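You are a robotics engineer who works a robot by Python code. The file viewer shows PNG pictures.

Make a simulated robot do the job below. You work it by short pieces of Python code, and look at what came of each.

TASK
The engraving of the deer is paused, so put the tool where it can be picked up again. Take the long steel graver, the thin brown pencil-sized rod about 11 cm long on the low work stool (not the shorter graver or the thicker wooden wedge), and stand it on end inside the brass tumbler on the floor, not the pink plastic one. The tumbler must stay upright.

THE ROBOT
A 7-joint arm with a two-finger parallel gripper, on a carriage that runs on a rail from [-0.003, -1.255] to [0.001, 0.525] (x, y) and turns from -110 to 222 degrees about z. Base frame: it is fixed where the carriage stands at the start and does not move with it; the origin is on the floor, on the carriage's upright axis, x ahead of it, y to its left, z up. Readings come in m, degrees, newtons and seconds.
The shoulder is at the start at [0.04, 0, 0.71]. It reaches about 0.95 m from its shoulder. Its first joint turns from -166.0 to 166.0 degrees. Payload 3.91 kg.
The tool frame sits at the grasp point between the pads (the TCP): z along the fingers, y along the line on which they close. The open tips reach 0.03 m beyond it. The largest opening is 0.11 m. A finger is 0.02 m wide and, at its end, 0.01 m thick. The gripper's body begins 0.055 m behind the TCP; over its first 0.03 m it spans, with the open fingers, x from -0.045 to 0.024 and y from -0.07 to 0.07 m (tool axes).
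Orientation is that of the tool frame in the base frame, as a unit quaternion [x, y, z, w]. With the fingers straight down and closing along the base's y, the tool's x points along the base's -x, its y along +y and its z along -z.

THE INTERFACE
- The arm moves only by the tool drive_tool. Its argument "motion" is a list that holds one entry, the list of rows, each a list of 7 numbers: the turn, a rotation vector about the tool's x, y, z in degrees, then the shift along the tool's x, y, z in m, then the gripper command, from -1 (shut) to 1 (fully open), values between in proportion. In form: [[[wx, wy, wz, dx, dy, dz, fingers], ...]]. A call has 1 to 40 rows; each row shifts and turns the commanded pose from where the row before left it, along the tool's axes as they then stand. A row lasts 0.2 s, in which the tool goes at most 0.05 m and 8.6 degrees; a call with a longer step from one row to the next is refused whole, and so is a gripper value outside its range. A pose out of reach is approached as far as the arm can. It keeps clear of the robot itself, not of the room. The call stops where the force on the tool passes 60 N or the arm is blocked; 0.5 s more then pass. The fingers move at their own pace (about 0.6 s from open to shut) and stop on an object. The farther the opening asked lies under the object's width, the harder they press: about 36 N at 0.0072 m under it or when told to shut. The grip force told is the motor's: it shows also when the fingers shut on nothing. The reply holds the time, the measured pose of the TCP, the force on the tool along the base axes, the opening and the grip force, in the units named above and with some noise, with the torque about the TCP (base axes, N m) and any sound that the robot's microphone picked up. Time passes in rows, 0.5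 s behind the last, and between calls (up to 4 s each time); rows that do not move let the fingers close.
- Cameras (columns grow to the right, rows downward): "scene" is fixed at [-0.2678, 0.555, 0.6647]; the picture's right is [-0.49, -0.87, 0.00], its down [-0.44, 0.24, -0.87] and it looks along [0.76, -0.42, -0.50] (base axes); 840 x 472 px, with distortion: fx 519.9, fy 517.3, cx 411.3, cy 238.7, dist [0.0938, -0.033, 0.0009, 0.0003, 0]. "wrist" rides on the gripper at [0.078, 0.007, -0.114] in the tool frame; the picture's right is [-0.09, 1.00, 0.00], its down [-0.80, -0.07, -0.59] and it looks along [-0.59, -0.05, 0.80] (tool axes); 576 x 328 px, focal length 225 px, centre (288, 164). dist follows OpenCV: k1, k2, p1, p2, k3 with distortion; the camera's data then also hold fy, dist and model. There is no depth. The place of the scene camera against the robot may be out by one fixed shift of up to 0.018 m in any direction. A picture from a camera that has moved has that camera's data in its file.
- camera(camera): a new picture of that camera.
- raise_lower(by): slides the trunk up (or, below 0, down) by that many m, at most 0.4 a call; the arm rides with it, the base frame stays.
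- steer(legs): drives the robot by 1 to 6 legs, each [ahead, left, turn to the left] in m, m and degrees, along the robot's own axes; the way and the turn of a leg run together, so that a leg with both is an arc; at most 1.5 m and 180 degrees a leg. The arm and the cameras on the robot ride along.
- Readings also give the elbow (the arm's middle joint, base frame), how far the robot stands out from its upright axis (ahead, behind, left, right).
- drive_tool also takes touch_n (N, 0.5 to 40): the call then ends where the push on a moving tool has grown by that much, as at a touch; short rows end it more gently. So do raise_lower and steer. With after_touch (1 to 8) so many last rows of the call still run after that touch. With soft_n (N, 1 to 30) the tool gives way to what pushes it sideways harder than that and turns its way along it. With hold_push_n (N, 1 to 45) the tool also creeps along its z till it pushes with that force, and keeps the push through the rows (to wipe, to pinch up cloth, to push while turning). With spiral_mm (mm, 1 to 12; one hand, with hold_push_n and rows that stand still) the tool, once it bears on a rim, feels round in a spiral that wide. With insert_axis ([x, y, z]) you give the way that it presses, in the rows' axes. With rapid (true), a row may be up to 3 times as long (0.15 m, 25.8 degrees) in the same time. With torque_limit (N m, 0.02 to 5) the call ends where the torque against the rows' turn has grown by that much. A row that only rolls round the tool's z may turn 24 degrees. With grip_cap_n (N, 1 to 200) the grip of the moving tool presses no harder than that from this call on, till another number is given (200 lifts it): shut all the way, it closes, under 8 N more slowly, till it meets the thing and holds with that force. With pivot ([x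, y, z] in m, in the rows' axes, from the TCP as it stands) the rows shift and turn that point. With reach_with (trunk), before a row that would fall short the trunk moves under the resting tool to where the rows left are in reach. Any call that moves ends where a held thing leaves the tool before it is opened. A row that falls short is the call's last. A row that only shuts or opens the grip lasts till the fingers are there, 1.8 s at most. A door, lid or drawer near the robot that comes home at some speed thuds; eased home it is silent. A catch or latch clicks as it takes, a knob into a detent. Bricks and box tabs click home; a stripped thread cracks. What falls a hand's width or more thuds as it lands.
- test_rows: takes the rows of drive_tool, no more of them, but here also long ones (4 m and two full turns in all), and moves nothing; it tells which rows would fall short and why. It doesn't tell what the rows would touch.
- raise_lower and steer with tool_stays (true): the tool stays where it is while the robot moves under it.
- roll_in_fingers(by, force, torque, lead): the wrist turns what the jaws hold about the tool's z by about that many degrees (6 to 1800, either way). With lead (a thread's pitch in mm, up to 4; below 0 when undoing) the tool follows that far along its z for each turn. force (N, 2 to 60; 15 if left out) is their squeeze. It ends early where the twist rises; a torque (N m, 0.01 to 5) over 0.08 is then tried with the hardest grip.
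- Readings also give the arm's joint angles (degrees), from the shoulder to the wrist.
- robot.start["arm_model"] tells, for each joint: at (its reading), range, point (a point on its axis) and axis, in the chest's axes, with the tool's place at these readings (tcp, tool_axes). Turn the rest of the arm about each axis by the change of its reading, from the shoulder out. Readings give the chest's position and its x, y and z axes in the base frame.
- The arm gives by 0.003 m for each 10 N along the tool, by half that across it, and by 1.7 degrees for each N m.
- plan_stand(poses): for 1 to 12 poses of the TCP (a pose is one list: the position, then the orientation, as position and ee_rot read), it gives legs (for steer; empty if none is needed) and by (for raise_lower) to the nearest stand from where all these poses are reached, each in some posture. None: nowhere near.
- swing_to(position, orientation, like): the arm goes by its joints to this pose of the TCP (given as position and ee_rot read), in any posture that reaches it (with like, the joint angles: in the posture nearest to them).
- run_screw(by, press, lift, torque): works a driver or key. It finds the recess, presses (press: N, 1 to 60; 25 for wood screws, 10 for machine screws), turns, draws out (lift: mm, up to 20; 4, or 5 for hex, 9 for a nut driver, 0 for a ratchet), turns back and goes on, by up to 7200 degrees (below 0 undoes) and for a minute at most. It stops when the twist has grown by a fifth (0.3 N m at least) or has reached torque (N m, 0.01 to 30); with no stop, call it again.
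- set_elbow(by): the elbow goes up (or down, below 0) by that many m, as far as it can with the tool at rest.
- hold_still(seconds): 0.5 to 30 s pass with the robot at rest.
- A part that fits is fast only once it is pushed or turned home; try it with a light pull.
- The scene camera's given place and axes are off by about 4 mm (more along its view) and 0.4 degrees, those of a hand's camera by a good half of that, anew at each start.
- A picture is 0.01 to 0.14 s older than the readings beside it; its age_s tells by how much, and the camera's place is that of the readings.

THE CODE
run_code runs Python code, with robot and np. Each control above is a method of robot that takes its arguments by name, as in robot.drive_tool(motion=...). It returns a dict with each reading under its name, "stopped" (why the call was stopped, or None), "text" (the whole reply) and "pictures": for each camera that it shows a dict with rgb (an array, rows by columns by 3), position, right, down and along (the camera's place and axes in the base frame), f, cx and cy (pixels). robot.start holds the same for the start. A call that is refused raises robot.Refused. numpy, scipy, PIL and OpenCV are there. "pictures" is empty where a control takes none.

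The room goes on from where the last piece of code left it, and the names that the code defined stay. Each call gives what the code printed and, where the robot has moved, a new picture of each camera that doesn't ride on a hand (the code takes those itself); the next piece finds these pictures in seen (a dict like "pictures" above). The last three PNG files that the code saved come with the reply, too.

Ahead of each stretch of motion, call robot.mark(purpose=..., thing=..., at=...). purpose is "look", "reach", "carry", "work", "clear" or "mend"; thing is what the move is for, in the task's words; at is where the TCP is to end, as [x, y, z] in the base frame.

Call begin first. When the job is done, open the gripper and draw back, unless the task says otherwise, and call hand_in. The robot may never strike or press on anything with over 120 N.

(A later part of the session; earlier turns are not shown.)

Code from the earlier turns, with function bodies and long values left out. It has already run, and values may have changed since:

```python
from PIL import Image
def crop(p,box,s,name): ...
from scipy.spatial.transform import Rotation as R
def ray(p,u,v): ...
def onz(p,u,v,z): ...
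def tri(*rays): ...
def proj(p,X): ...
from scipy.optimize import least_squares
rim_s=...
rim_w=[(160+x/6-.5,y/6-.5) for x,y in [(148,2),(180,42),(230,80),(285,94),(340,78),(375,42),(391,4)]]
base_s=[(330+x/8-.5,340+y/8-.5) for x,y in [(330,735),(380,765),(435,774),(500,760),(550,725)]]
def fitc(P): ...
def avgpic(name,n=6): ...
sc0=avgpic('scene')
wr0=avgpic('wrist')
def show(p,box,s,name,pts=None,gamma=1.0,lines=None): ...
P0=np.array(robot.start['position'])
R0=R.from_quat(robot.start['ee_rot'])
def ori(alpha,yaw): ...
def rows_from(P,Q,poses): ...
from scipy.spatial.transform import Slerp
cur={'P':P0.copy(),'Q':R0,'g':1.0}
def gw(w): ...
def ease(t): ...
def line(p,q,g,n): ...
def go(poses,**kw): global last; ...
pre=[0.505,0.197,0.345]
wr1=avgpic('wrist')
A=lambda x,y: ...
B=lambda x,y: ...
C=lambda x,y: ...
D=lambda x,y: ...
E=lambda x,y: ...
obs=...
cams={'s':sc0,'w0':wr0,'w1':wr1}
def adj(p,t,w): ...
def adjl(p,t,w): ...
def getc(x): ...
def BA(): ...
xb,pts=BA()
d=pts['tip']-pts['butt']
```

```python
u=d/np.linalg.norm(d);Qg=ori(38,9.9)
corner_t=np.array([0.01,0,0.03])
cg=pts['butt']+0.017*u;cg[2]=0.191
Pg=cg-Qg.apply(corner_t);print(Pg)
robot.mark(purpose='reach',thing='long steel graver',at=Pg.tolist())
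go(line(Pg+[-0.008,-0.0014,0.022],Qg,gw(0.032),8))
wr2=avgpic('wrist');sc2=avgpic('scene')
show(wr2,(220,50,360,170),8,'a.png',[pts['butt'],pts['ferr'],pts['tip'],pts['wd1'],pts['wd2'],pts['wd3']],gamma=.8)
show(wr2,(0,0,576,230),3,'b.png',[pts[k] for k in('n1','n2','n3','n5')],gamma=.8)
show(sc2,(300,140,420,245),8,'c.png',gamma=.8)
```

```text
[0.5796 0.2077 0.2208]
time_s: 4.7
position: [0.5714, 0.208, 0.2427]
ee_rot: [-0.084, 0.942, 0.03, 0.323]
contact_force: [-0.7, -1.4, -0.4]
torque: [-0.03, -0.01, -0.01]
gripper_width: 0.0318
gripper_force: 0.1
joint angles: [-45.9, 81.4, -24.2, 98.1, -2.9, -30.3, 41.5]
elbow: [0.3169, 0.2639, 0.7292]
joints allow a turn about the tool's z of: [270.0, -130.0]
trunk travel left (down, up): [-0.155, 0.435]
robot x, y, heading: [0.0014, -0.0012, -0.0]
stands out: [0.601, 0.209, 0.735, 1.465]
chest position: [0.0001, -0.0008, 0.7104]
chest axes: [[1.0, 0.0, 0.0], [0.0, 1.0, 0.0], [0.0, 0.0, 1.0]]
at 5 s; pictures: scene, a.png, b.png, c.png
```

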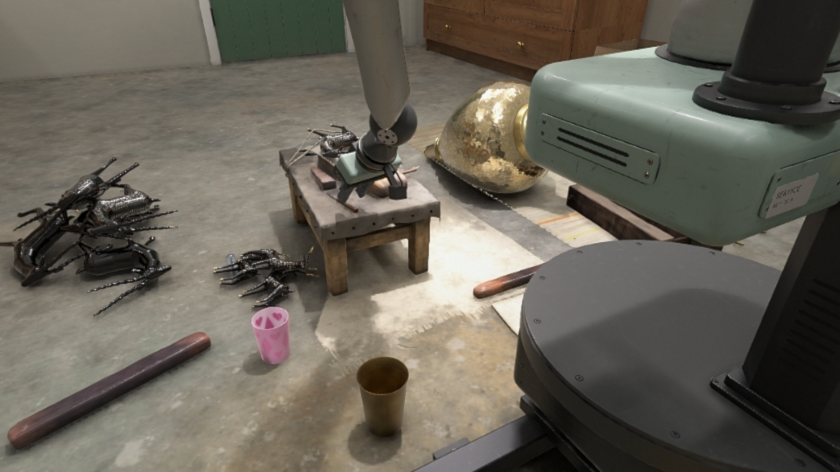

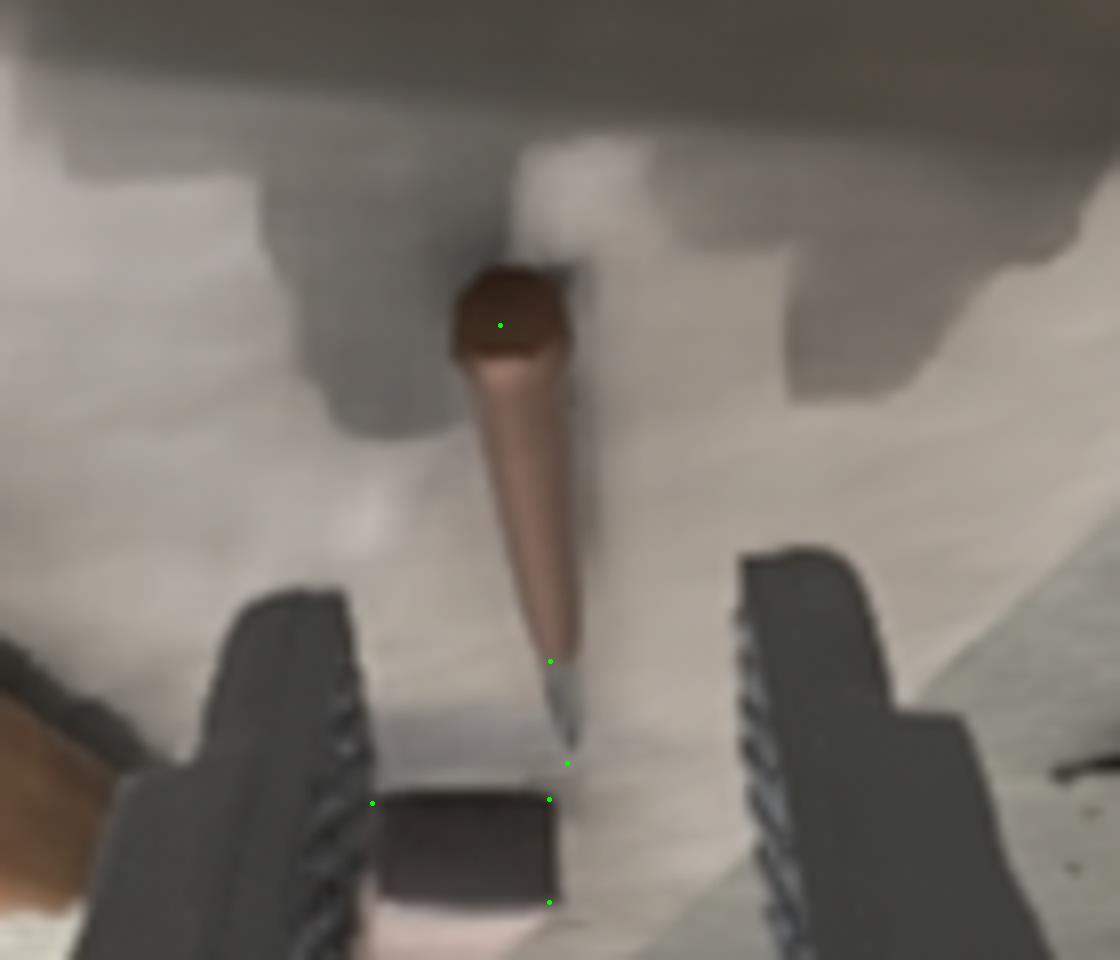

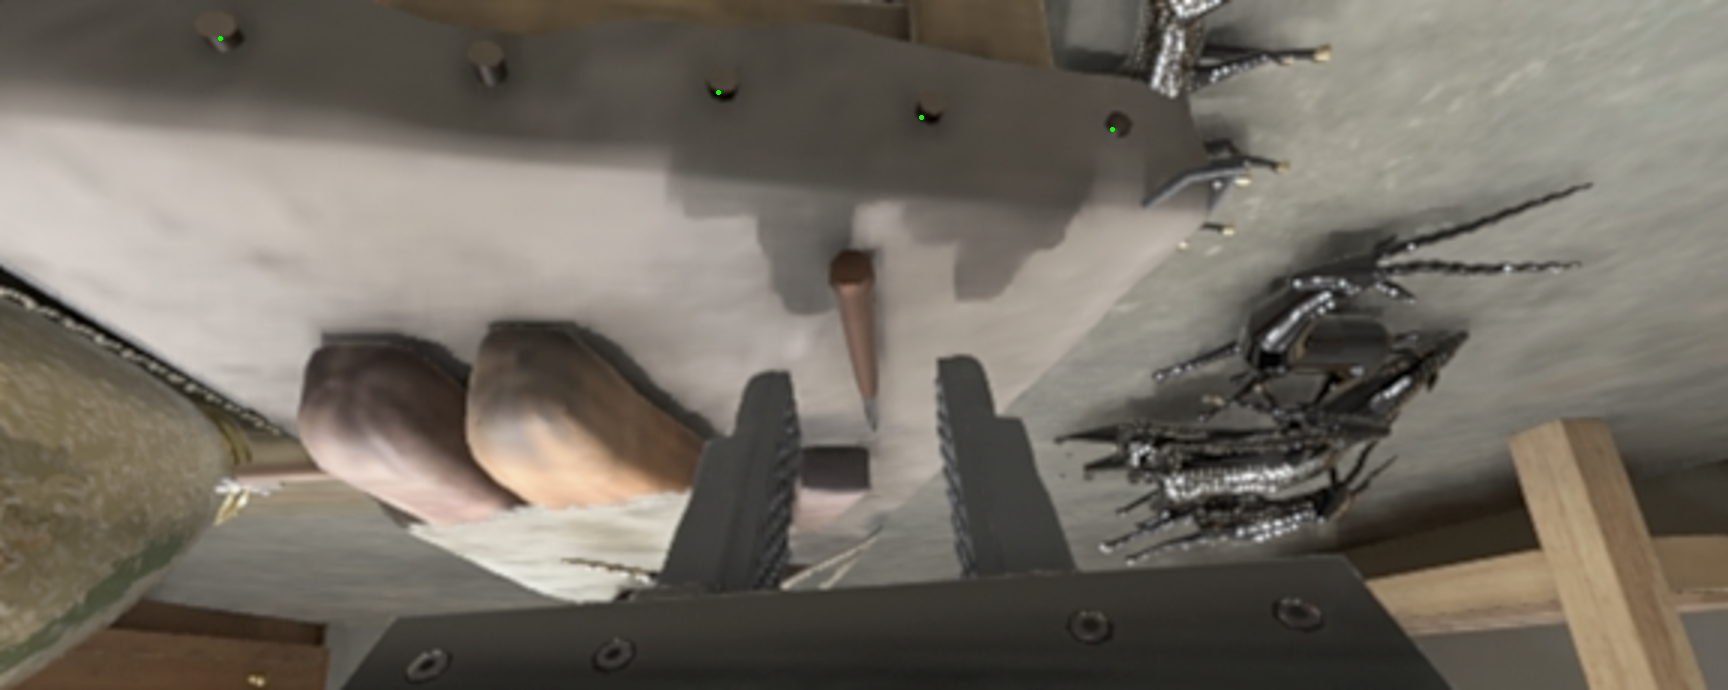

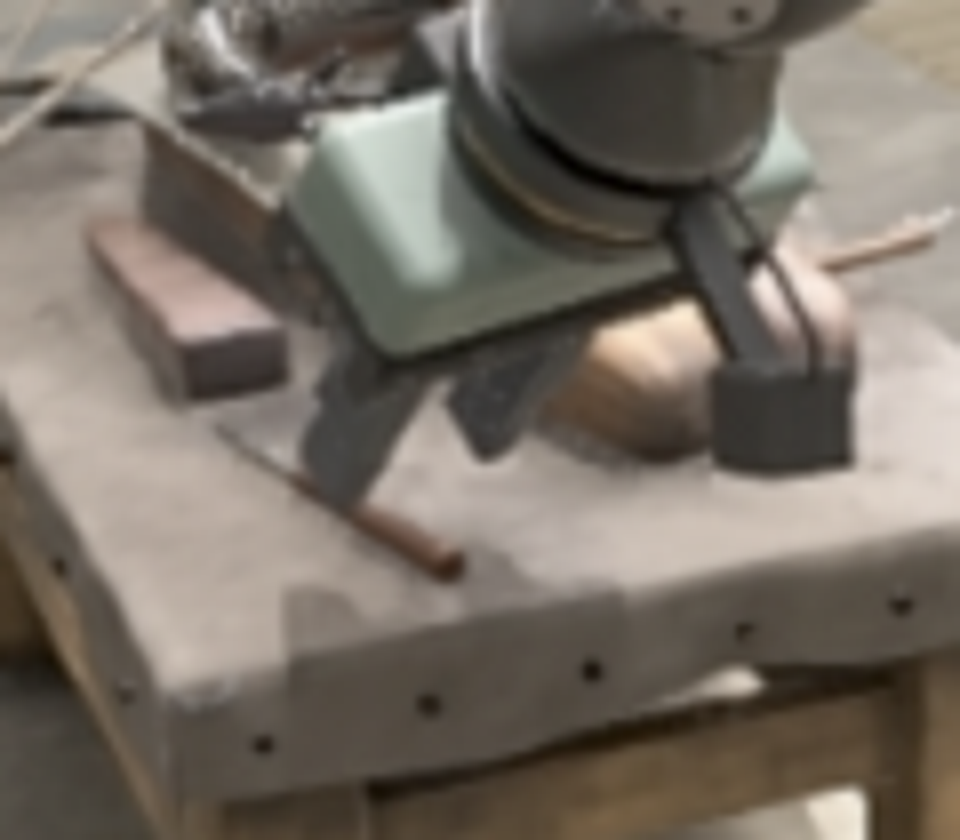

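```python
F=lambda x,y:(220+x/8-.5,50+y/8-.5)
G=lambda x,y:(x/3-.5,y/3-.5)
cams['w2']=wr2
for k,uv in dict(butt=F(512,318),ferr=F(560,660),tip=F(574,755),wd1=F(556,792),wd3=F(558,905),n1=G(1118,125),n2=G(929,111),n3=G(722,86),n5=G(219,33)).items(): obs[k].append(('w2',uv))
xb,pts=BA()
Pm=np.array(last['position']);Qm=R.from_quat(last['ee_rot'])
# finger corners in tool frame, by camera
for uv,y in((F(345,590),-.016),(F(740,556),.016)):
    o,dd=ray(wr2,*uv);o=Qm.inv().apply(o-Pm);dd=Qm.inv().apply(dd)
    print(o+dd*(0.01-o[0])/dd[0],o+dd*(0.03-o[2])/dd[2])
print(Qm.inv().apply(pts['butt']-Pm),Qm.inv().apply(pts['tip']-Pm),Pm+Qm.apply(corner_t))
```

```text
15.413620241703708 [-0.0131  0.0042 -0.0036  0.0039  0.0025 -0.0005  0.0002 -0.0004 -0.0028
  0.0041  0.002   0.0053] tumbler [0.2305 0.3223 0.1029 0.0378 0.0247]
n1 [0.5518 0.2668 0.1689]
n2 [0.5518 0.2243 0.1673]
n3 [0.5487 0.1813 0.1664]
n5 [0.5393 0.0972 0.1694]
n6 [0.5345 0.0577 0.1698]
ns [0.5926 0.2864 0.1689]
butt [0.5706 0.2081 0.1933]
ferr [0.6429 0.2207 0.1923]
tip [0.6805 0.2272 0.1907]
wd1 [0.702  0.2272 0.1884]
wd2 [0.6972 0.1991 0.1906]
wd3 [0.701  0.2262 0.2067]
other [0.6634 0.018  0.2095]
sh1 [0.9354 0.0008 0.1882]
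pink [0.4662 0.4241 0.0816]
f1 [ 0.322   0.2217 -0.0007]
f2 [0.3771 0.2219 0.0004]
[ 0.01   -0.0169  0.0288] [ 0.0094 -0.0171  0.03  ]
[0.01   0.0172 0.0292] [0.0096 0.0172 0.03  ]
[0.0309 0.0001 0.0385] [-0.0556 -0.0006  0.1091] [0.5817 0.2099 0.2129]
at 5 s; pictures: none, as the robot has not moved
```

```python
cg=np.array([0.572,0.2075,0])+0.018*u;cg[2]=0.192
Pg=cg-Qg.apply(corner_t);print(Pg)
robot.mark(purpose='reach',thing='long steel graver',at=(Pg-[0,0,.002]).tolist())
poses=line(Pg,Qg,cur['g'],6)+[(Pg-[0,0,.0008*i],Qg,cur['g']) for i in range(1,9)]
go(poses,touch_n=3)
wr3=avgpic('wrist')
show(wr3,(220,80,360,190),8,'a.png',gamma=.8)
```

```text
[0.5793 0.2088 0.2218]
time_s: 7.4
position: [0.5798, 0.2096, 0.2202]
ee_rot: [-0.085, 0.942, 0.03, 0.323]
contact_force: [-0.2, 0.3, 1.0]
torque: [0.02, -0.01, 0.0]
gripper_width: 0.0318
gripper_force: 0.1
joint angles: [-45.0, 84.9, -23.9, 93.5, -2.0, -29.3, 41.1]
elbow: [0.3191, 0.2608, 0.7109]
joints allow a turn about the tool's z of: [260.0, -120.0]
trunk travel left (down, up): [-0.155, 0.435]
robot x, y, heading: [0.0014, -0.0012, -0.0]
stands out: [0.61, 0.209, 0.735, 1.465]
chest position: [-0.0, -0.0008, 0.7103]
chest axes: [[1.0, 0.0, 0.0], [0.0, 1.0, 0.0], [0.0, 0.0, 1.0]]
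stopped in row 11: the force on the tool changed by as much as was asked; the commanded pose now lies on the row's line, as far along as the tool got
at 7 s; pictures: scene, a.png
```

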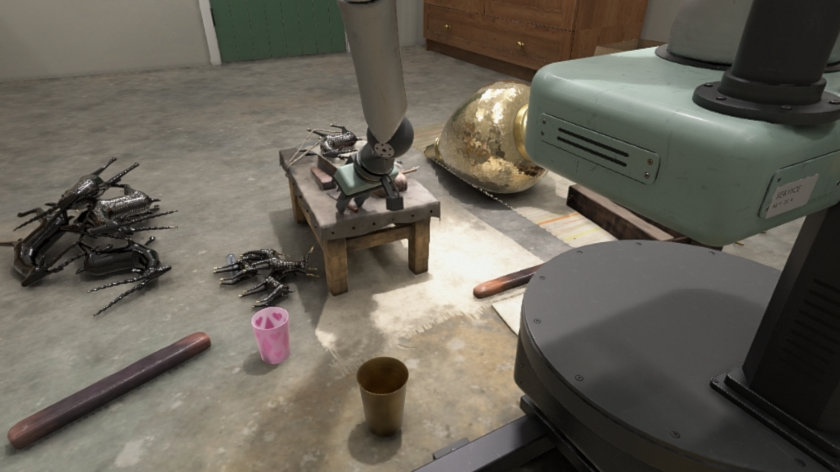

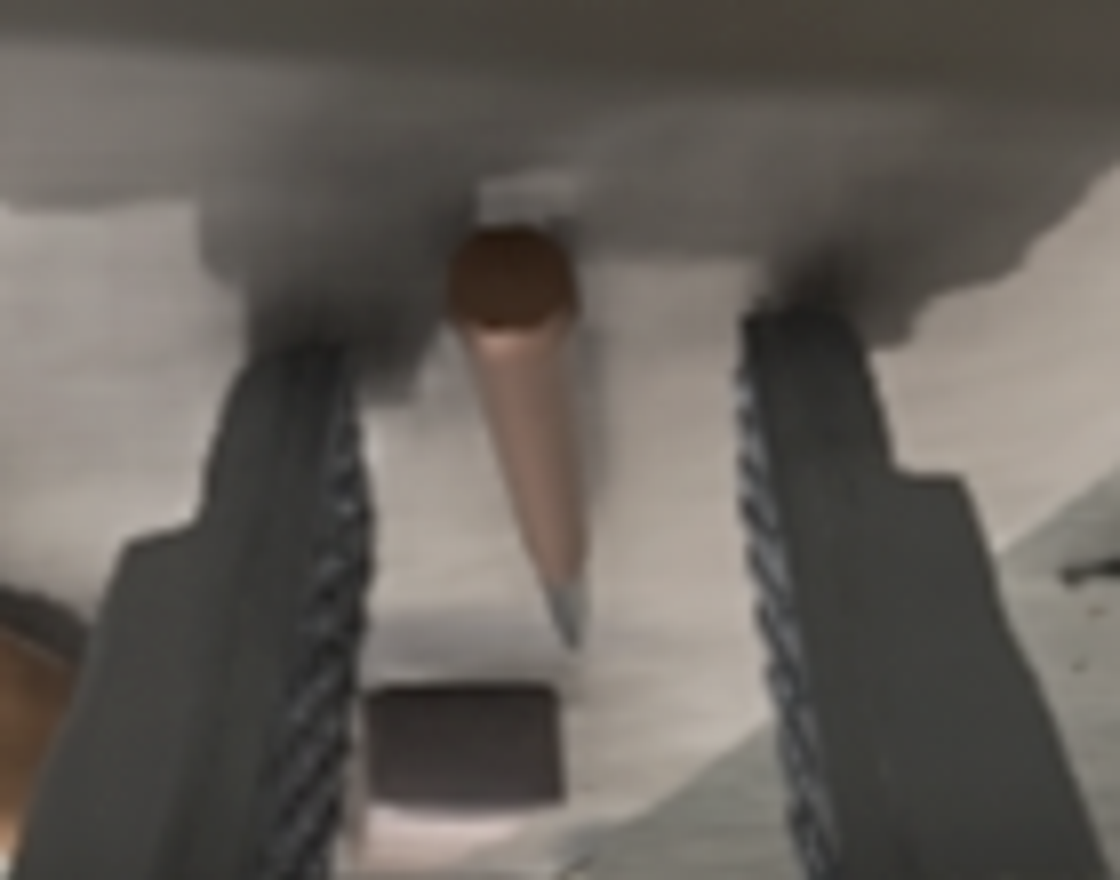

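```python
Pc=cur['P']+[0.0002,-0.001,0.0003]
robot.mark(purpose='reach',thing='long steel graver',at=Pc.tolist())
go([(Pc,cur['Q'],g) for g in (gw(.02),gw(.01),-1,-1,-1)],grip_cap_n=22)
wr4=avgpic('wrist')
show(wr4,(220,80,360,190),8,'a.png',gamma=.8)
P4=np.array(last['position']);Q4=R.from_quat(last['ee_rot'])
```

```text
time_s: 9.1
position: [0.5802, 0.2087, 0.2203]
ee_rot: [-0.081, 0.942, 0.028, 0.324]
contact_force: [0.8, 0.1, 0.0]
mean force: [-0.04, -0.05, -0.13]
torque: [-0.02, 0.0, 0.01]
gripper_width: 0.0081
gripper_force: 27.2
joint angles: [-44.9, 85.0, -23.9, 93.5, -1.7, -29.2, 41.2]
elbow: [0.3191, 0.2608, 0.7109]
joints allow a turn about the tool's z of: [270.0, -120.0]
trunk travel left (down, up): [-0.155, 0.435]
robot x, y, heading: [0.0014, -0.0012, -0.0]
stands out: [0.608, 0.209, 0.735, 1.465]
chest position: [0.0001, -0.0008, 0.7104]
chest axes: [[1.0, 0.0, 0.0], [0.0, 1.0, 0.0], [0.0, 0.0, 1.0]]
at 9 s; pictures: scene, a.png
```

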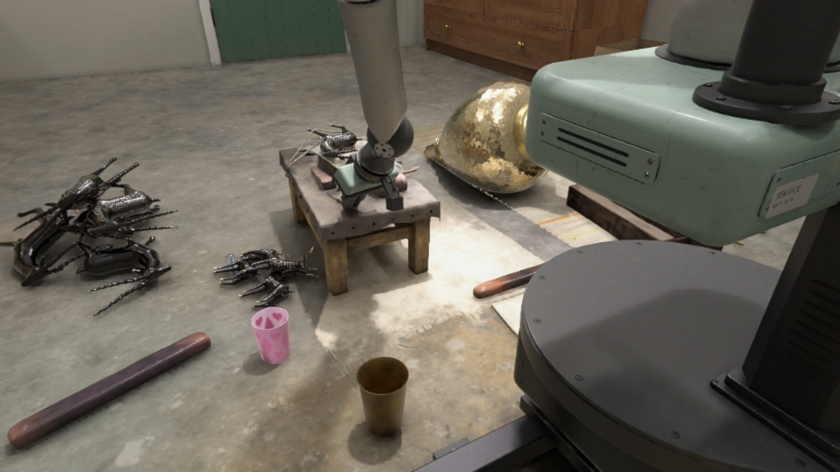

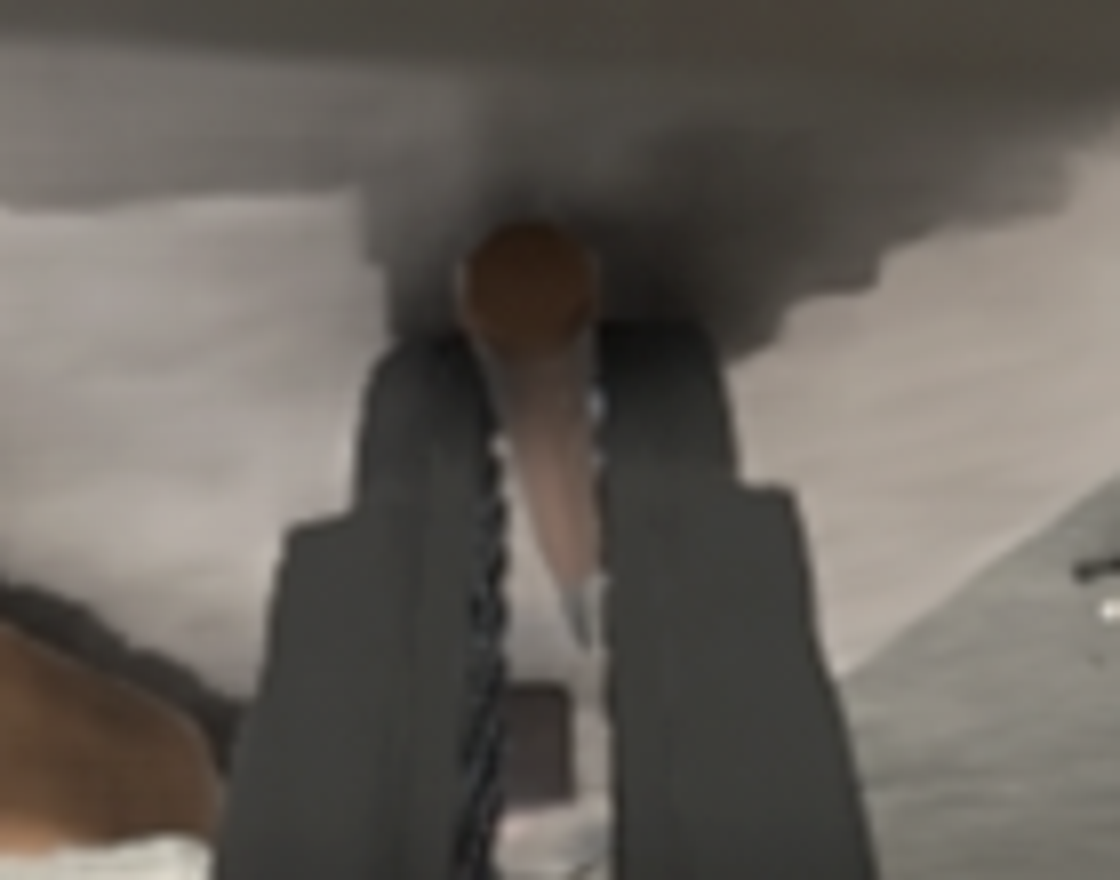

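```python
butt_t=Q4.inv().apply(np.array([0.572,0.2075,0.1948])-P4);tip_t=Q4.inv().apply(np.array([0.682,0.2265,0.1922])-P4)
print(butt_t,tip_t)
T=np.array([0.2335,0.3205])
Qt=ori(-39,35)
Pabove=np.r_[T,0.125]-Qt.apply(tip_t);print(Pabove,Qt.apply(tip_t-butt_t))
Pl=cur['P']+[-0.015,0,0.06]
print(robot.test_rows(motion=[rows_from(cur['P'],cur['Q'],[(Pl,cur['Q'],-1),(Pabove,Qt,-1),(Pabove-[0,0,.125],Qt,-1)])])['text'])
robot.mark(purpose='carry',thing='long steel graver',at=Pl.tolist())
go(line(Pl,cur['Q'],-1,6))
wr5=avgpic('wrist');sc5=avgpic('scene')
show(wr5,(220,80,360,190),8,'a.png',gamma=.8)
show(sc5,(290,130,410,235),8,'b.png',gamma=.8)
```

```text
[0.0222 0.0002 0.015 ] [-0.0642  0.0001  0.0857]
[0.2369 0.3227 0.232 ] [ 0.0186  0.0129 -0.1093]
every row is in reach
time_s: 10.8
position: [0.5647, 0.2092, 0.2802]
ee_rot: [-0.081, 0.942, 0.028, 0.324]
contact_force: [-0.2, -0.5, -0.6]
torque: [-0.03, 0.01, -0.03]
gripper_width: 0.0081
gripper_force: 26.8
joint angles: [-46.4, 75.7, -24.0, 103.7, -3.1, -30.3, 40.1]
elbow: [0.3076, 0.2595, 0.7739]
joints allow a turn about the tool's z of: [270.0, -150.0]
trunk travel left (down, up): [-0.155, 0.435]
robot x, y, heading: [0.0014, -0.0012, -0.0]
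stands out: [0.591, 0.209, 0.735, 1.465]
chest position: [-0.0, -0.0008, 0.7103]
chest axes: [[1.0, 0.0, 0.0], [0.0, 1.0, 0.0], [0.0, 0.0, 1.0]]
at 11 s; pictures: scene, a.png, b.png
```

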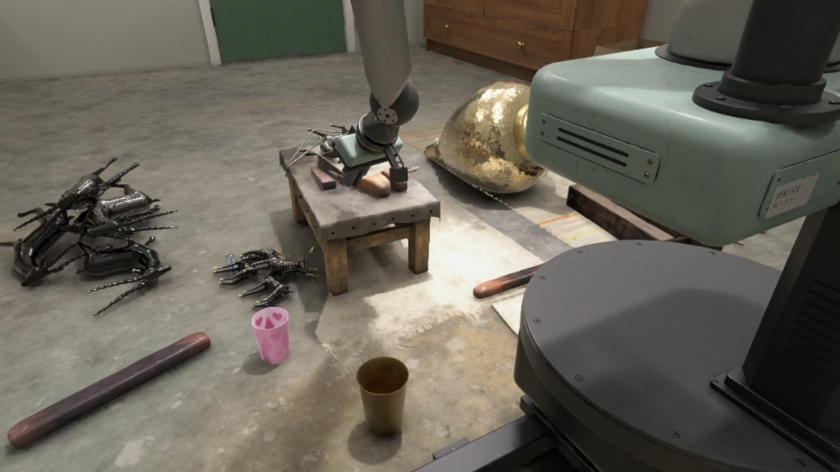

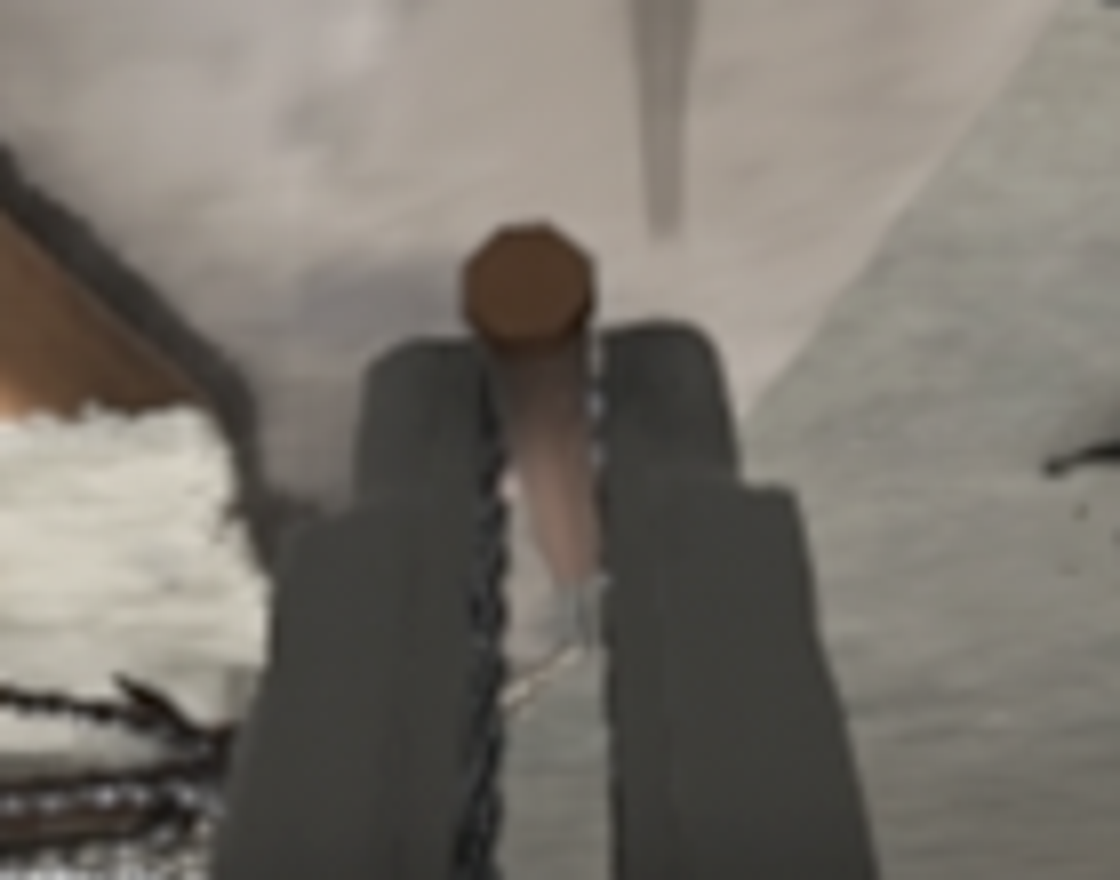

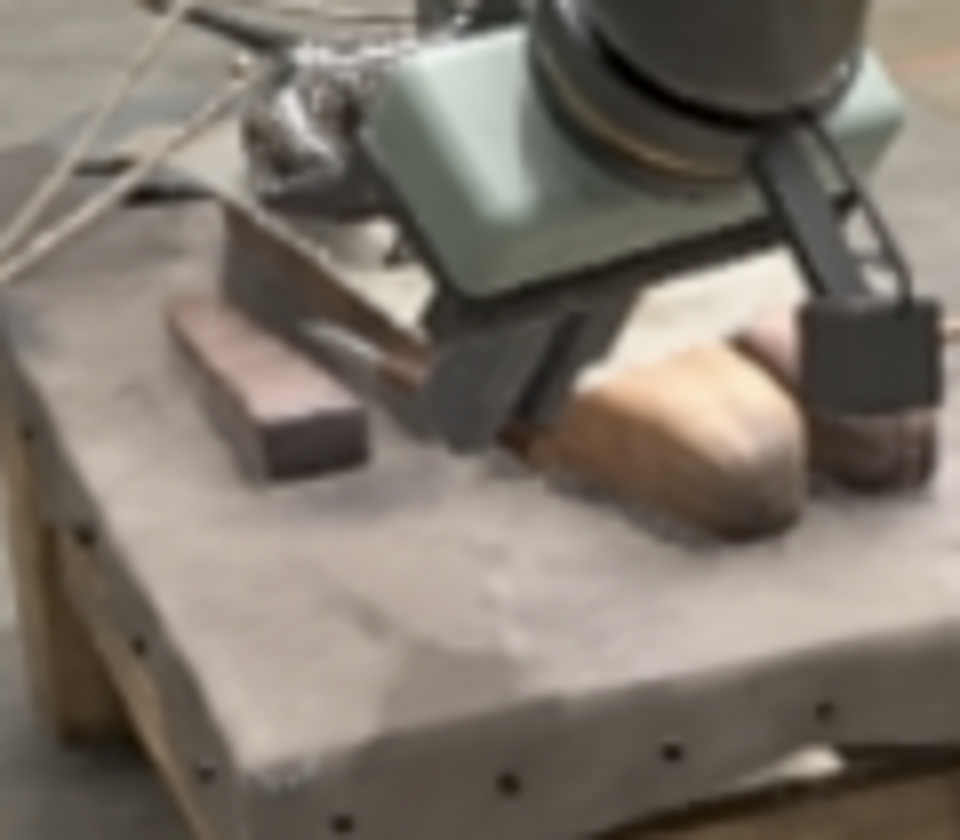

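```python
n=20
ss=ease(np.arange(1,n+1)/n)
poses=[(p+[0,0,0.025*np.sin(np.pi*s)],q,g) for (p,q,g),s in zip(line(Pabove,Qt,-1,n),ss)]
tp=np.array([p+q.apply(tip_t) for p,q,g in poses])
rw=np.array(rows_from(cur['P'],cur['Q'],poses))
clear=tp[tp[:,0]>0.52,2].min();print(clear,np.linalg.norm(rw[:,:3],axis=1).max(),np.linalg.norm(rw[:,3:6],axis=1).max())
assert clear>0.21
robot.mark(purpose='carry',thing='long steel graver',at=Pabove.tolist())
go(poses)
wr6=avgpic('wrist');sc6=avgpic('scene')
P6=np.array(last['position']);Q6=R.from_quat(last['ee_rot'])
circ=lambda c,r,z:[[c[0]+r*np.cos(a),c[1]+r*np.sin(a),z] for a in np.linspace(0,2*np.pi,25)]
gp=[P6+Q6.apply(butt_t),P6+Q6.apply(tip_t)]
show(wr6,(220,95,360,205),8,'a.png',gp+circ(T,.0378,.103),gamma=.7)
show(adj(sc6,xb[:3],xb[3:6]),(320,260,450,445),6,'b.png',gp+circ(T,.0378,.103),gamma=.7)
```

```text
0.21468210555861938 6.269238635351283 0.027547377734780536
time_s: 15.0
position: [0.2356, 0.3254, 0.2314]
ee_rot: [-0.28, 0.901, -0.099, -0.318]
contact_force: [0.3, -0.1, -0.4]
torque: [0.01, -0.01, 0.0]
gripper_width: 0.0081
gripper_force: 27.3
joint angles: [-38.5, 83.4, 18.3, 85.7, -13.3, 51.4, 24.6]
elbow: [0.3345, 0.2447, 0.719]
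joints allow a turn about the tool's z of: [190.0, -230.0]
trunk travel left (down, up): [-0.155, 0.435]
robot x, y, heading: [0.0014, -0.0012, -0.0]
stands out: [0.421, 0.209, 0.735, 1.465]
chest position: [0.0001, -0.0008, 0.7103]
chest axes: [[1.0, 0.0, -0.0001], [0.0, 1.0, 0.0], [0.0001, 0.0, 1.0]]
at 15 s; pictures: scene, a.png, b.png
```

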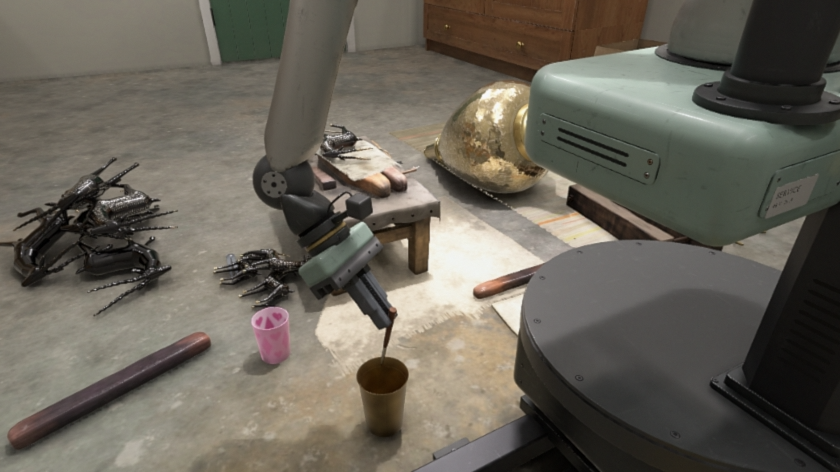

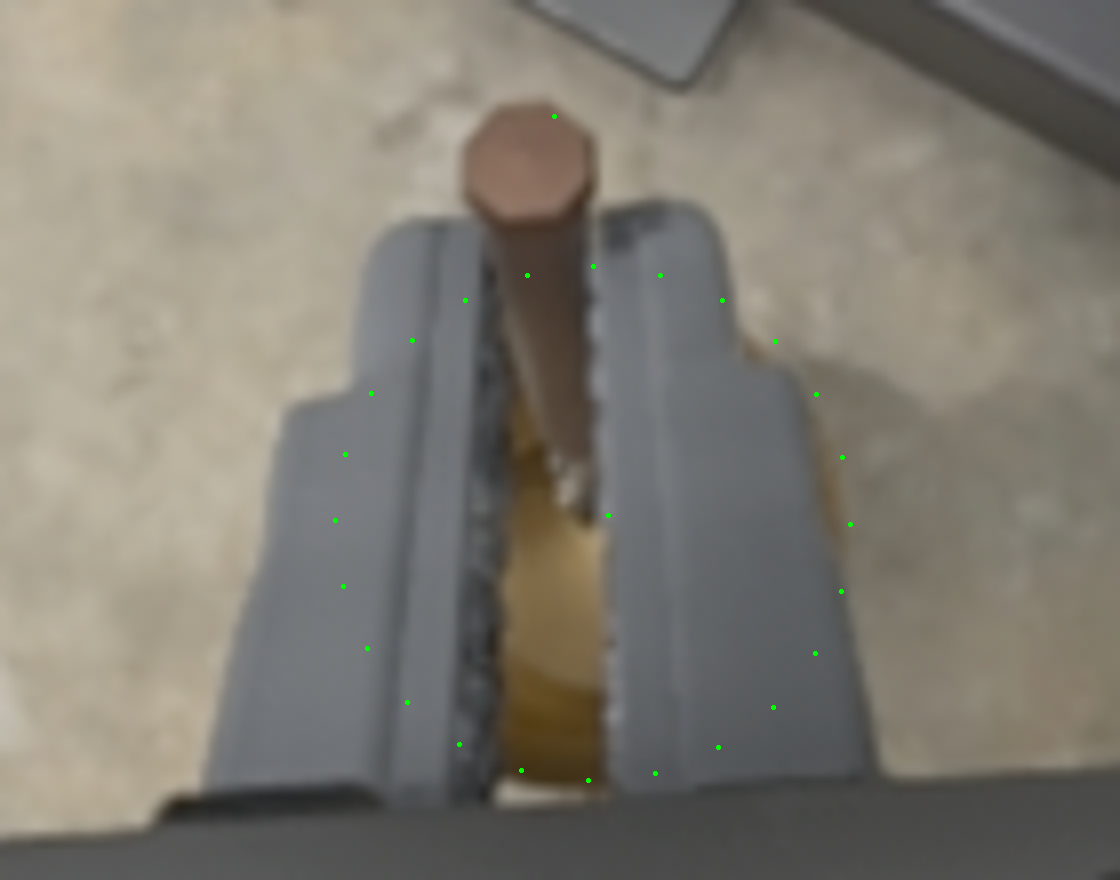

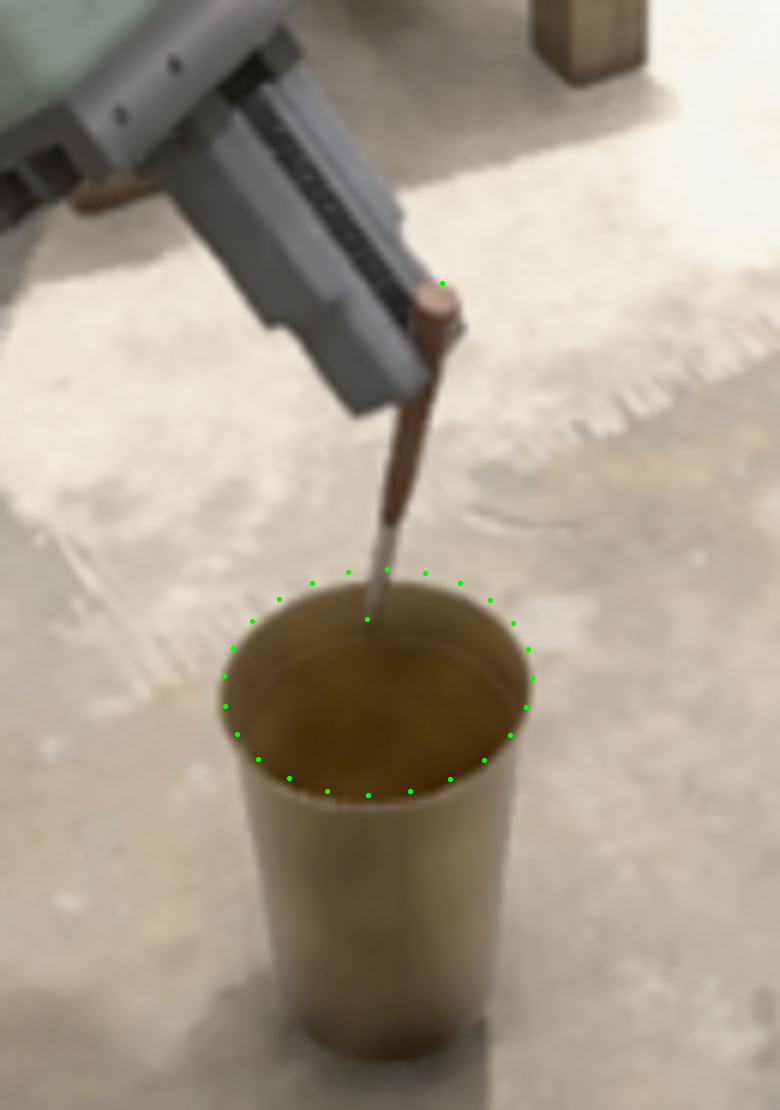

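```python
def meas(n=10):
    rs=[robot.camera(camera='wrist') for _ in range(n)]
    return np.mean([r['position'] for r in rs],0),R.from_quat([r['ee_rot'] for r in rs]).mean()
try: Pm,Qm=meas()
except Exception as e: print(repr(e)); Pm,Qm=P6,Q6
tipw=Pm+Qm.apply(tip_t);print(Pm,tipw)
h=np.array([np.cos(np.radians(35)),np.sin(np.radians(35))])
goal=np.r_[T+0.002*h,0.018]
Pd=cur['P']+goal-tipw
robot.mark(purpose='carry',thing='long steel graver',at=(Pd-[0,0,.013]).tolist())
go(line(Pd,Qt,-1,9))
if not last['stopped'] and abs(last['contact_force'][2])<2:
    go([(Pd-[0,0,z],Qt,-1) for z in np.cumsum([.003,.0025,.002,.0015]+[.001]*10)],touch_n=2)
wr7=avgpic('wrist');sc7=avgpic('scene')
Pm,Qm=np.array(last['position']),R.from_quat(last['ee_rot']);print(Pm+Qm.apply(tip_t))
show(wr7,(210,85,370,205),7,'a.png',gamma=.7)
show(sc7,(320,300,450,445),6,'b.png',gamma=.7)
```

```text
KeyError('position')
[0.2356 0.3254 0.2314] [0.2324 0.3233 0.1244]
time_s: 17.1
position: [0.2388, 0.3216, 0.1238]
ee_rot: [-0.28, 0.9, -0.1, -0.319]
contact_force: [0.2, -0.8, -0.7]
torque: [0.0, 0.02, 0.01]
gripper_width: 0.0081
gripper_force: 27.1
joint angles: [-40.4, 99.4, 16.8, 67.6, -13.7, 53.2, 21.2]
elbow: [0.3131, 0.2461, 0.6126]
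joints allow a turn about the tool's z of: [180.0, -210.0]
trunk travel left (down, up): [-0.155, 0.435]
robot x, y, heading: [0.0014, -0.0012, -0.0]
stands out: [0.413, 0.209, 0.735, 1.465]
chest position: [0.0001, -0.0008, 0.7103]
chest axes: [[1.0, 0.0, 0.0], [0.0, 1.0, 0.0], [0.0, 0.0, 1.0]]
time_s: 19.4
position: [0.2414, 0.3234, 0.1117]
ee_rot: [-0.28, 0.9, -0.099, -0.318]
contact_force: [0.1, -0.3, 0.0]
torque: [0.01, 0.04, 0.0]
gripper_width: 0.0081
gripper_force: 26.3
joint angles: [-40.7, 101.4, 16.7, 64.9, -13.7, 53.7, 20.8]
elbow: [0.3108, 0.2465, 0.5973]
joints allow a turn about the tool's z of: [180.0, -210.0]
trunk travel left (down, up): [-0.155, 0.435]
robot x, y, heading: [0.0014, -0.0012, -0.0]
stands out: [0.411, 0.209, 0.735, 1.465]
chest position: [0.0001, -0.0008, 0.7103]
chest axes: [[1.0, 0.0, 0.0], [0.0, 1.0, 0.0], [0.0, 0.0, 1.0]]
stopped in row 9: the force on the tool changed by as much as was asked; the commanded pose now lies on the row's line, as far along as the tool got
[0.2381 0.3213 0.0047]
at 19 s; pictures: scene, a.png, b.png
```

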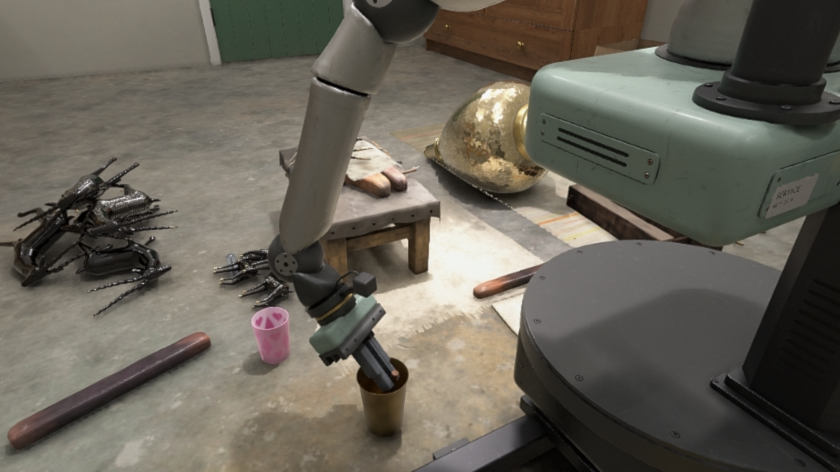

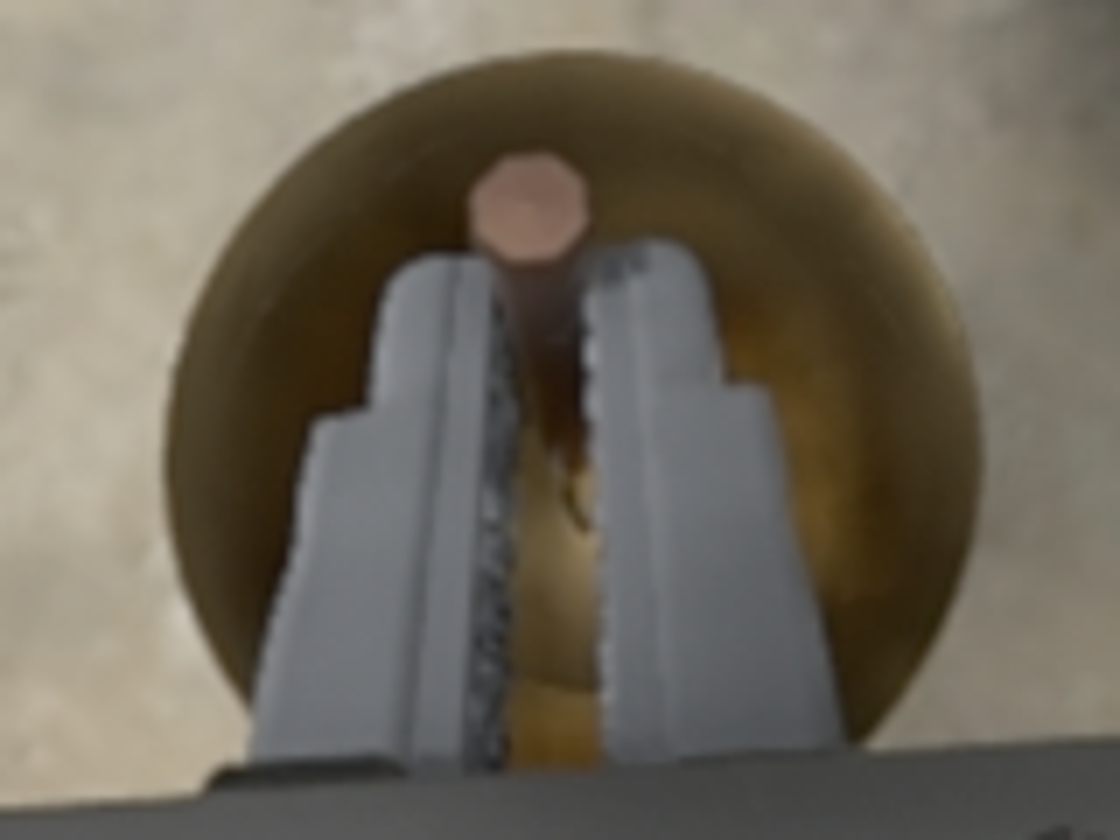

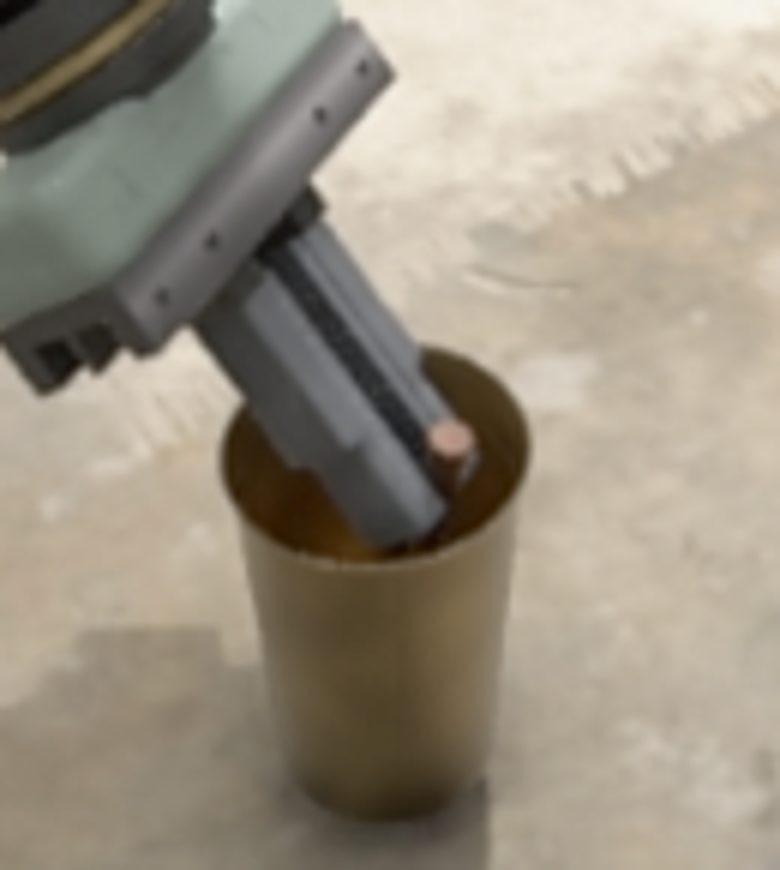

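```python
Pe=cur['P']+cur['Q'].apply([0,0,-0.10])+[0,0,0.06]
robot.mark(purpose='clear',thing='long steel graver',at=Pe.tolist())
g1=gw(0.018)
cur['g']=g1
poses=[(cur['P'],cur['Q'],g1)]*4
for (p,q,g),s in zip(line(Pe,cur['Q'],g1,10),ease(np.arange(1,11)/10)):
    poses.append((p,q,g1+(1-g1)*max(0,(s-0.5)/0.5)))
go(poses)
wr8=avgpic('wrist');sc8=avgpic('scene')
show(wr8,(190,0,390,190),5,'a.png',gamma=.7)
show(sc8,(320,300,450,445),6,'b.png',gamma=.7)
df=np.abs(sc8['rgb'].astype(int)-sc0['rgb']).clip(0,63)*4
Image.fromarray(df.astype(np.uint8)).save('c.png')
```

```text
time_s: 22.9
position: [0.2911, 0.3573, 0.2484]
ee_rot: [-0.278, 0.902, -0.099, -0.316]
contact_force: [-0.1, 0.8, -0.6]
torque: [-0.02, 0.0, -0.02]
gripper_width: 0.11
gripper_force: 0.0
joint angles: [-38.4, 84.0, 17.9, 74.6, -11.8, 61.5, 21.6]
elbow: [0.3338, 0.2464, 0.7114]
joints allow a turn about the tool's z of: [190.0, -220.0]
trunk travel left (down, up): [-0.155, 0.435]
robot x, y, heading: [0.0014, -0.0012, -0.0]
stands out: [0.461, 0.209, 0.735, 1.465]
chest position: [-0.0, -0.0008, 0.7103]
chest axes: [[1.0, 0.0, 0.0], [0.0, 1.0, 0.0], [0.0, 0.0, 1.0]]
at 23 s; pictures: scene, a.png, b.png, c.png
```

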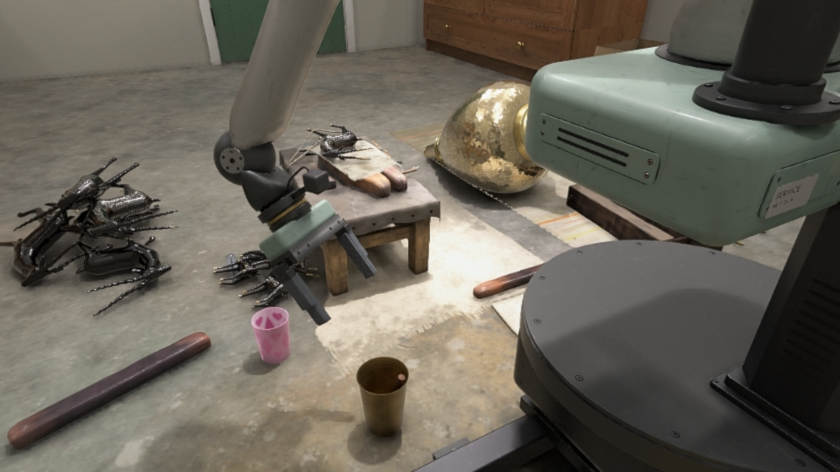

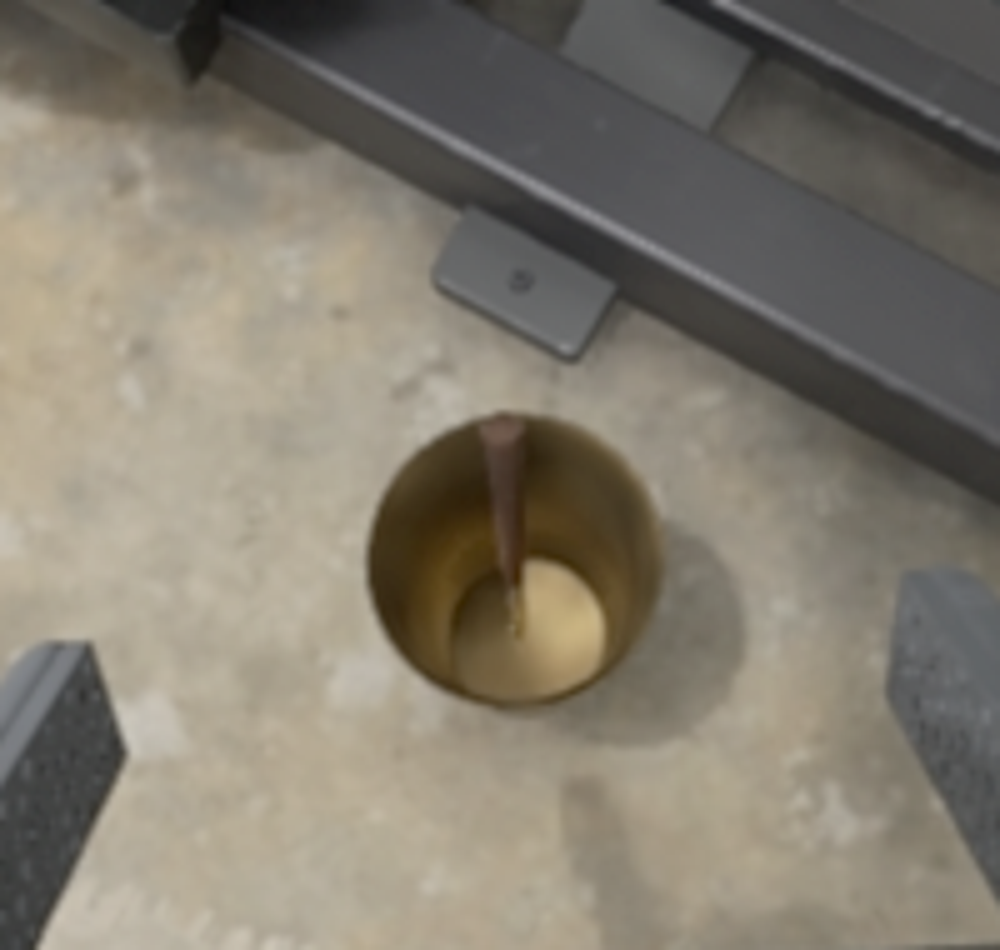

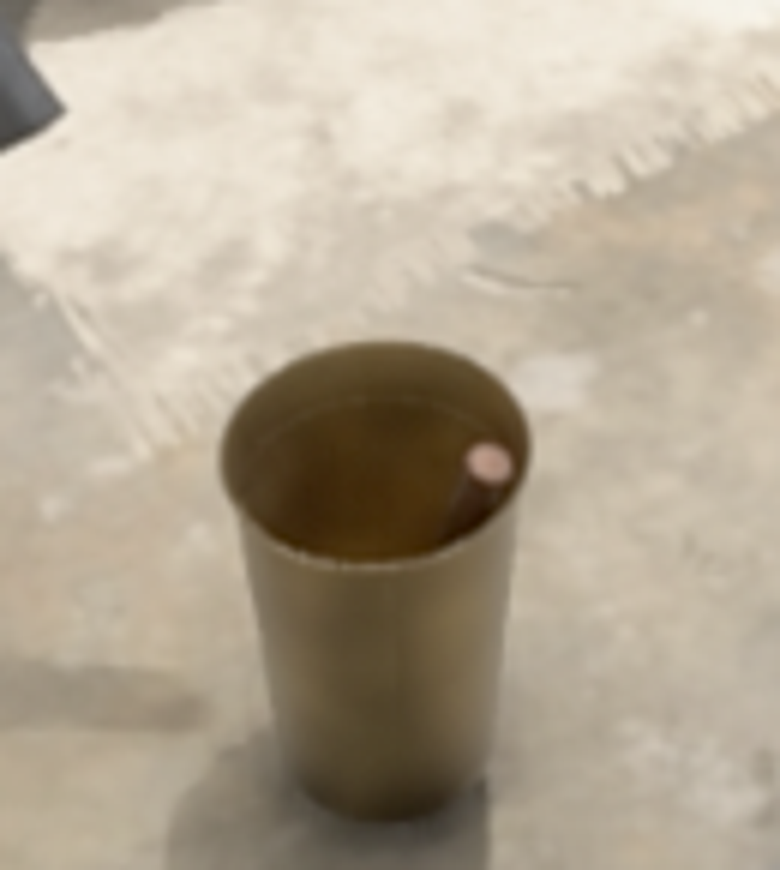

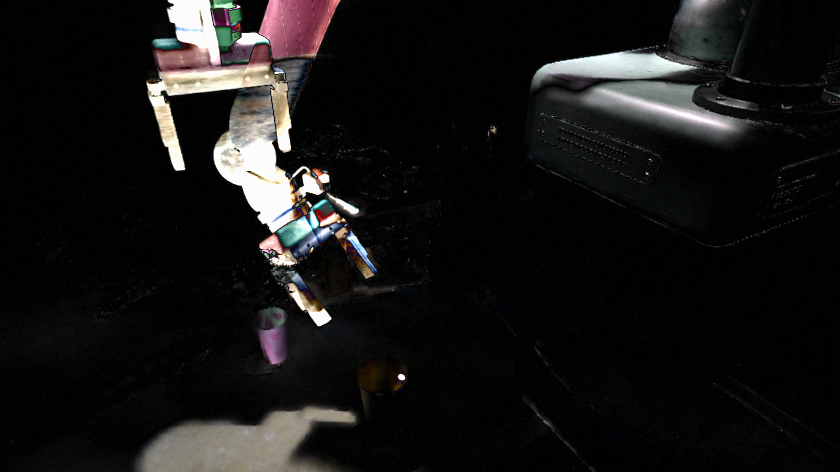

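Request:
hand_in()

```text
Handed in.
```

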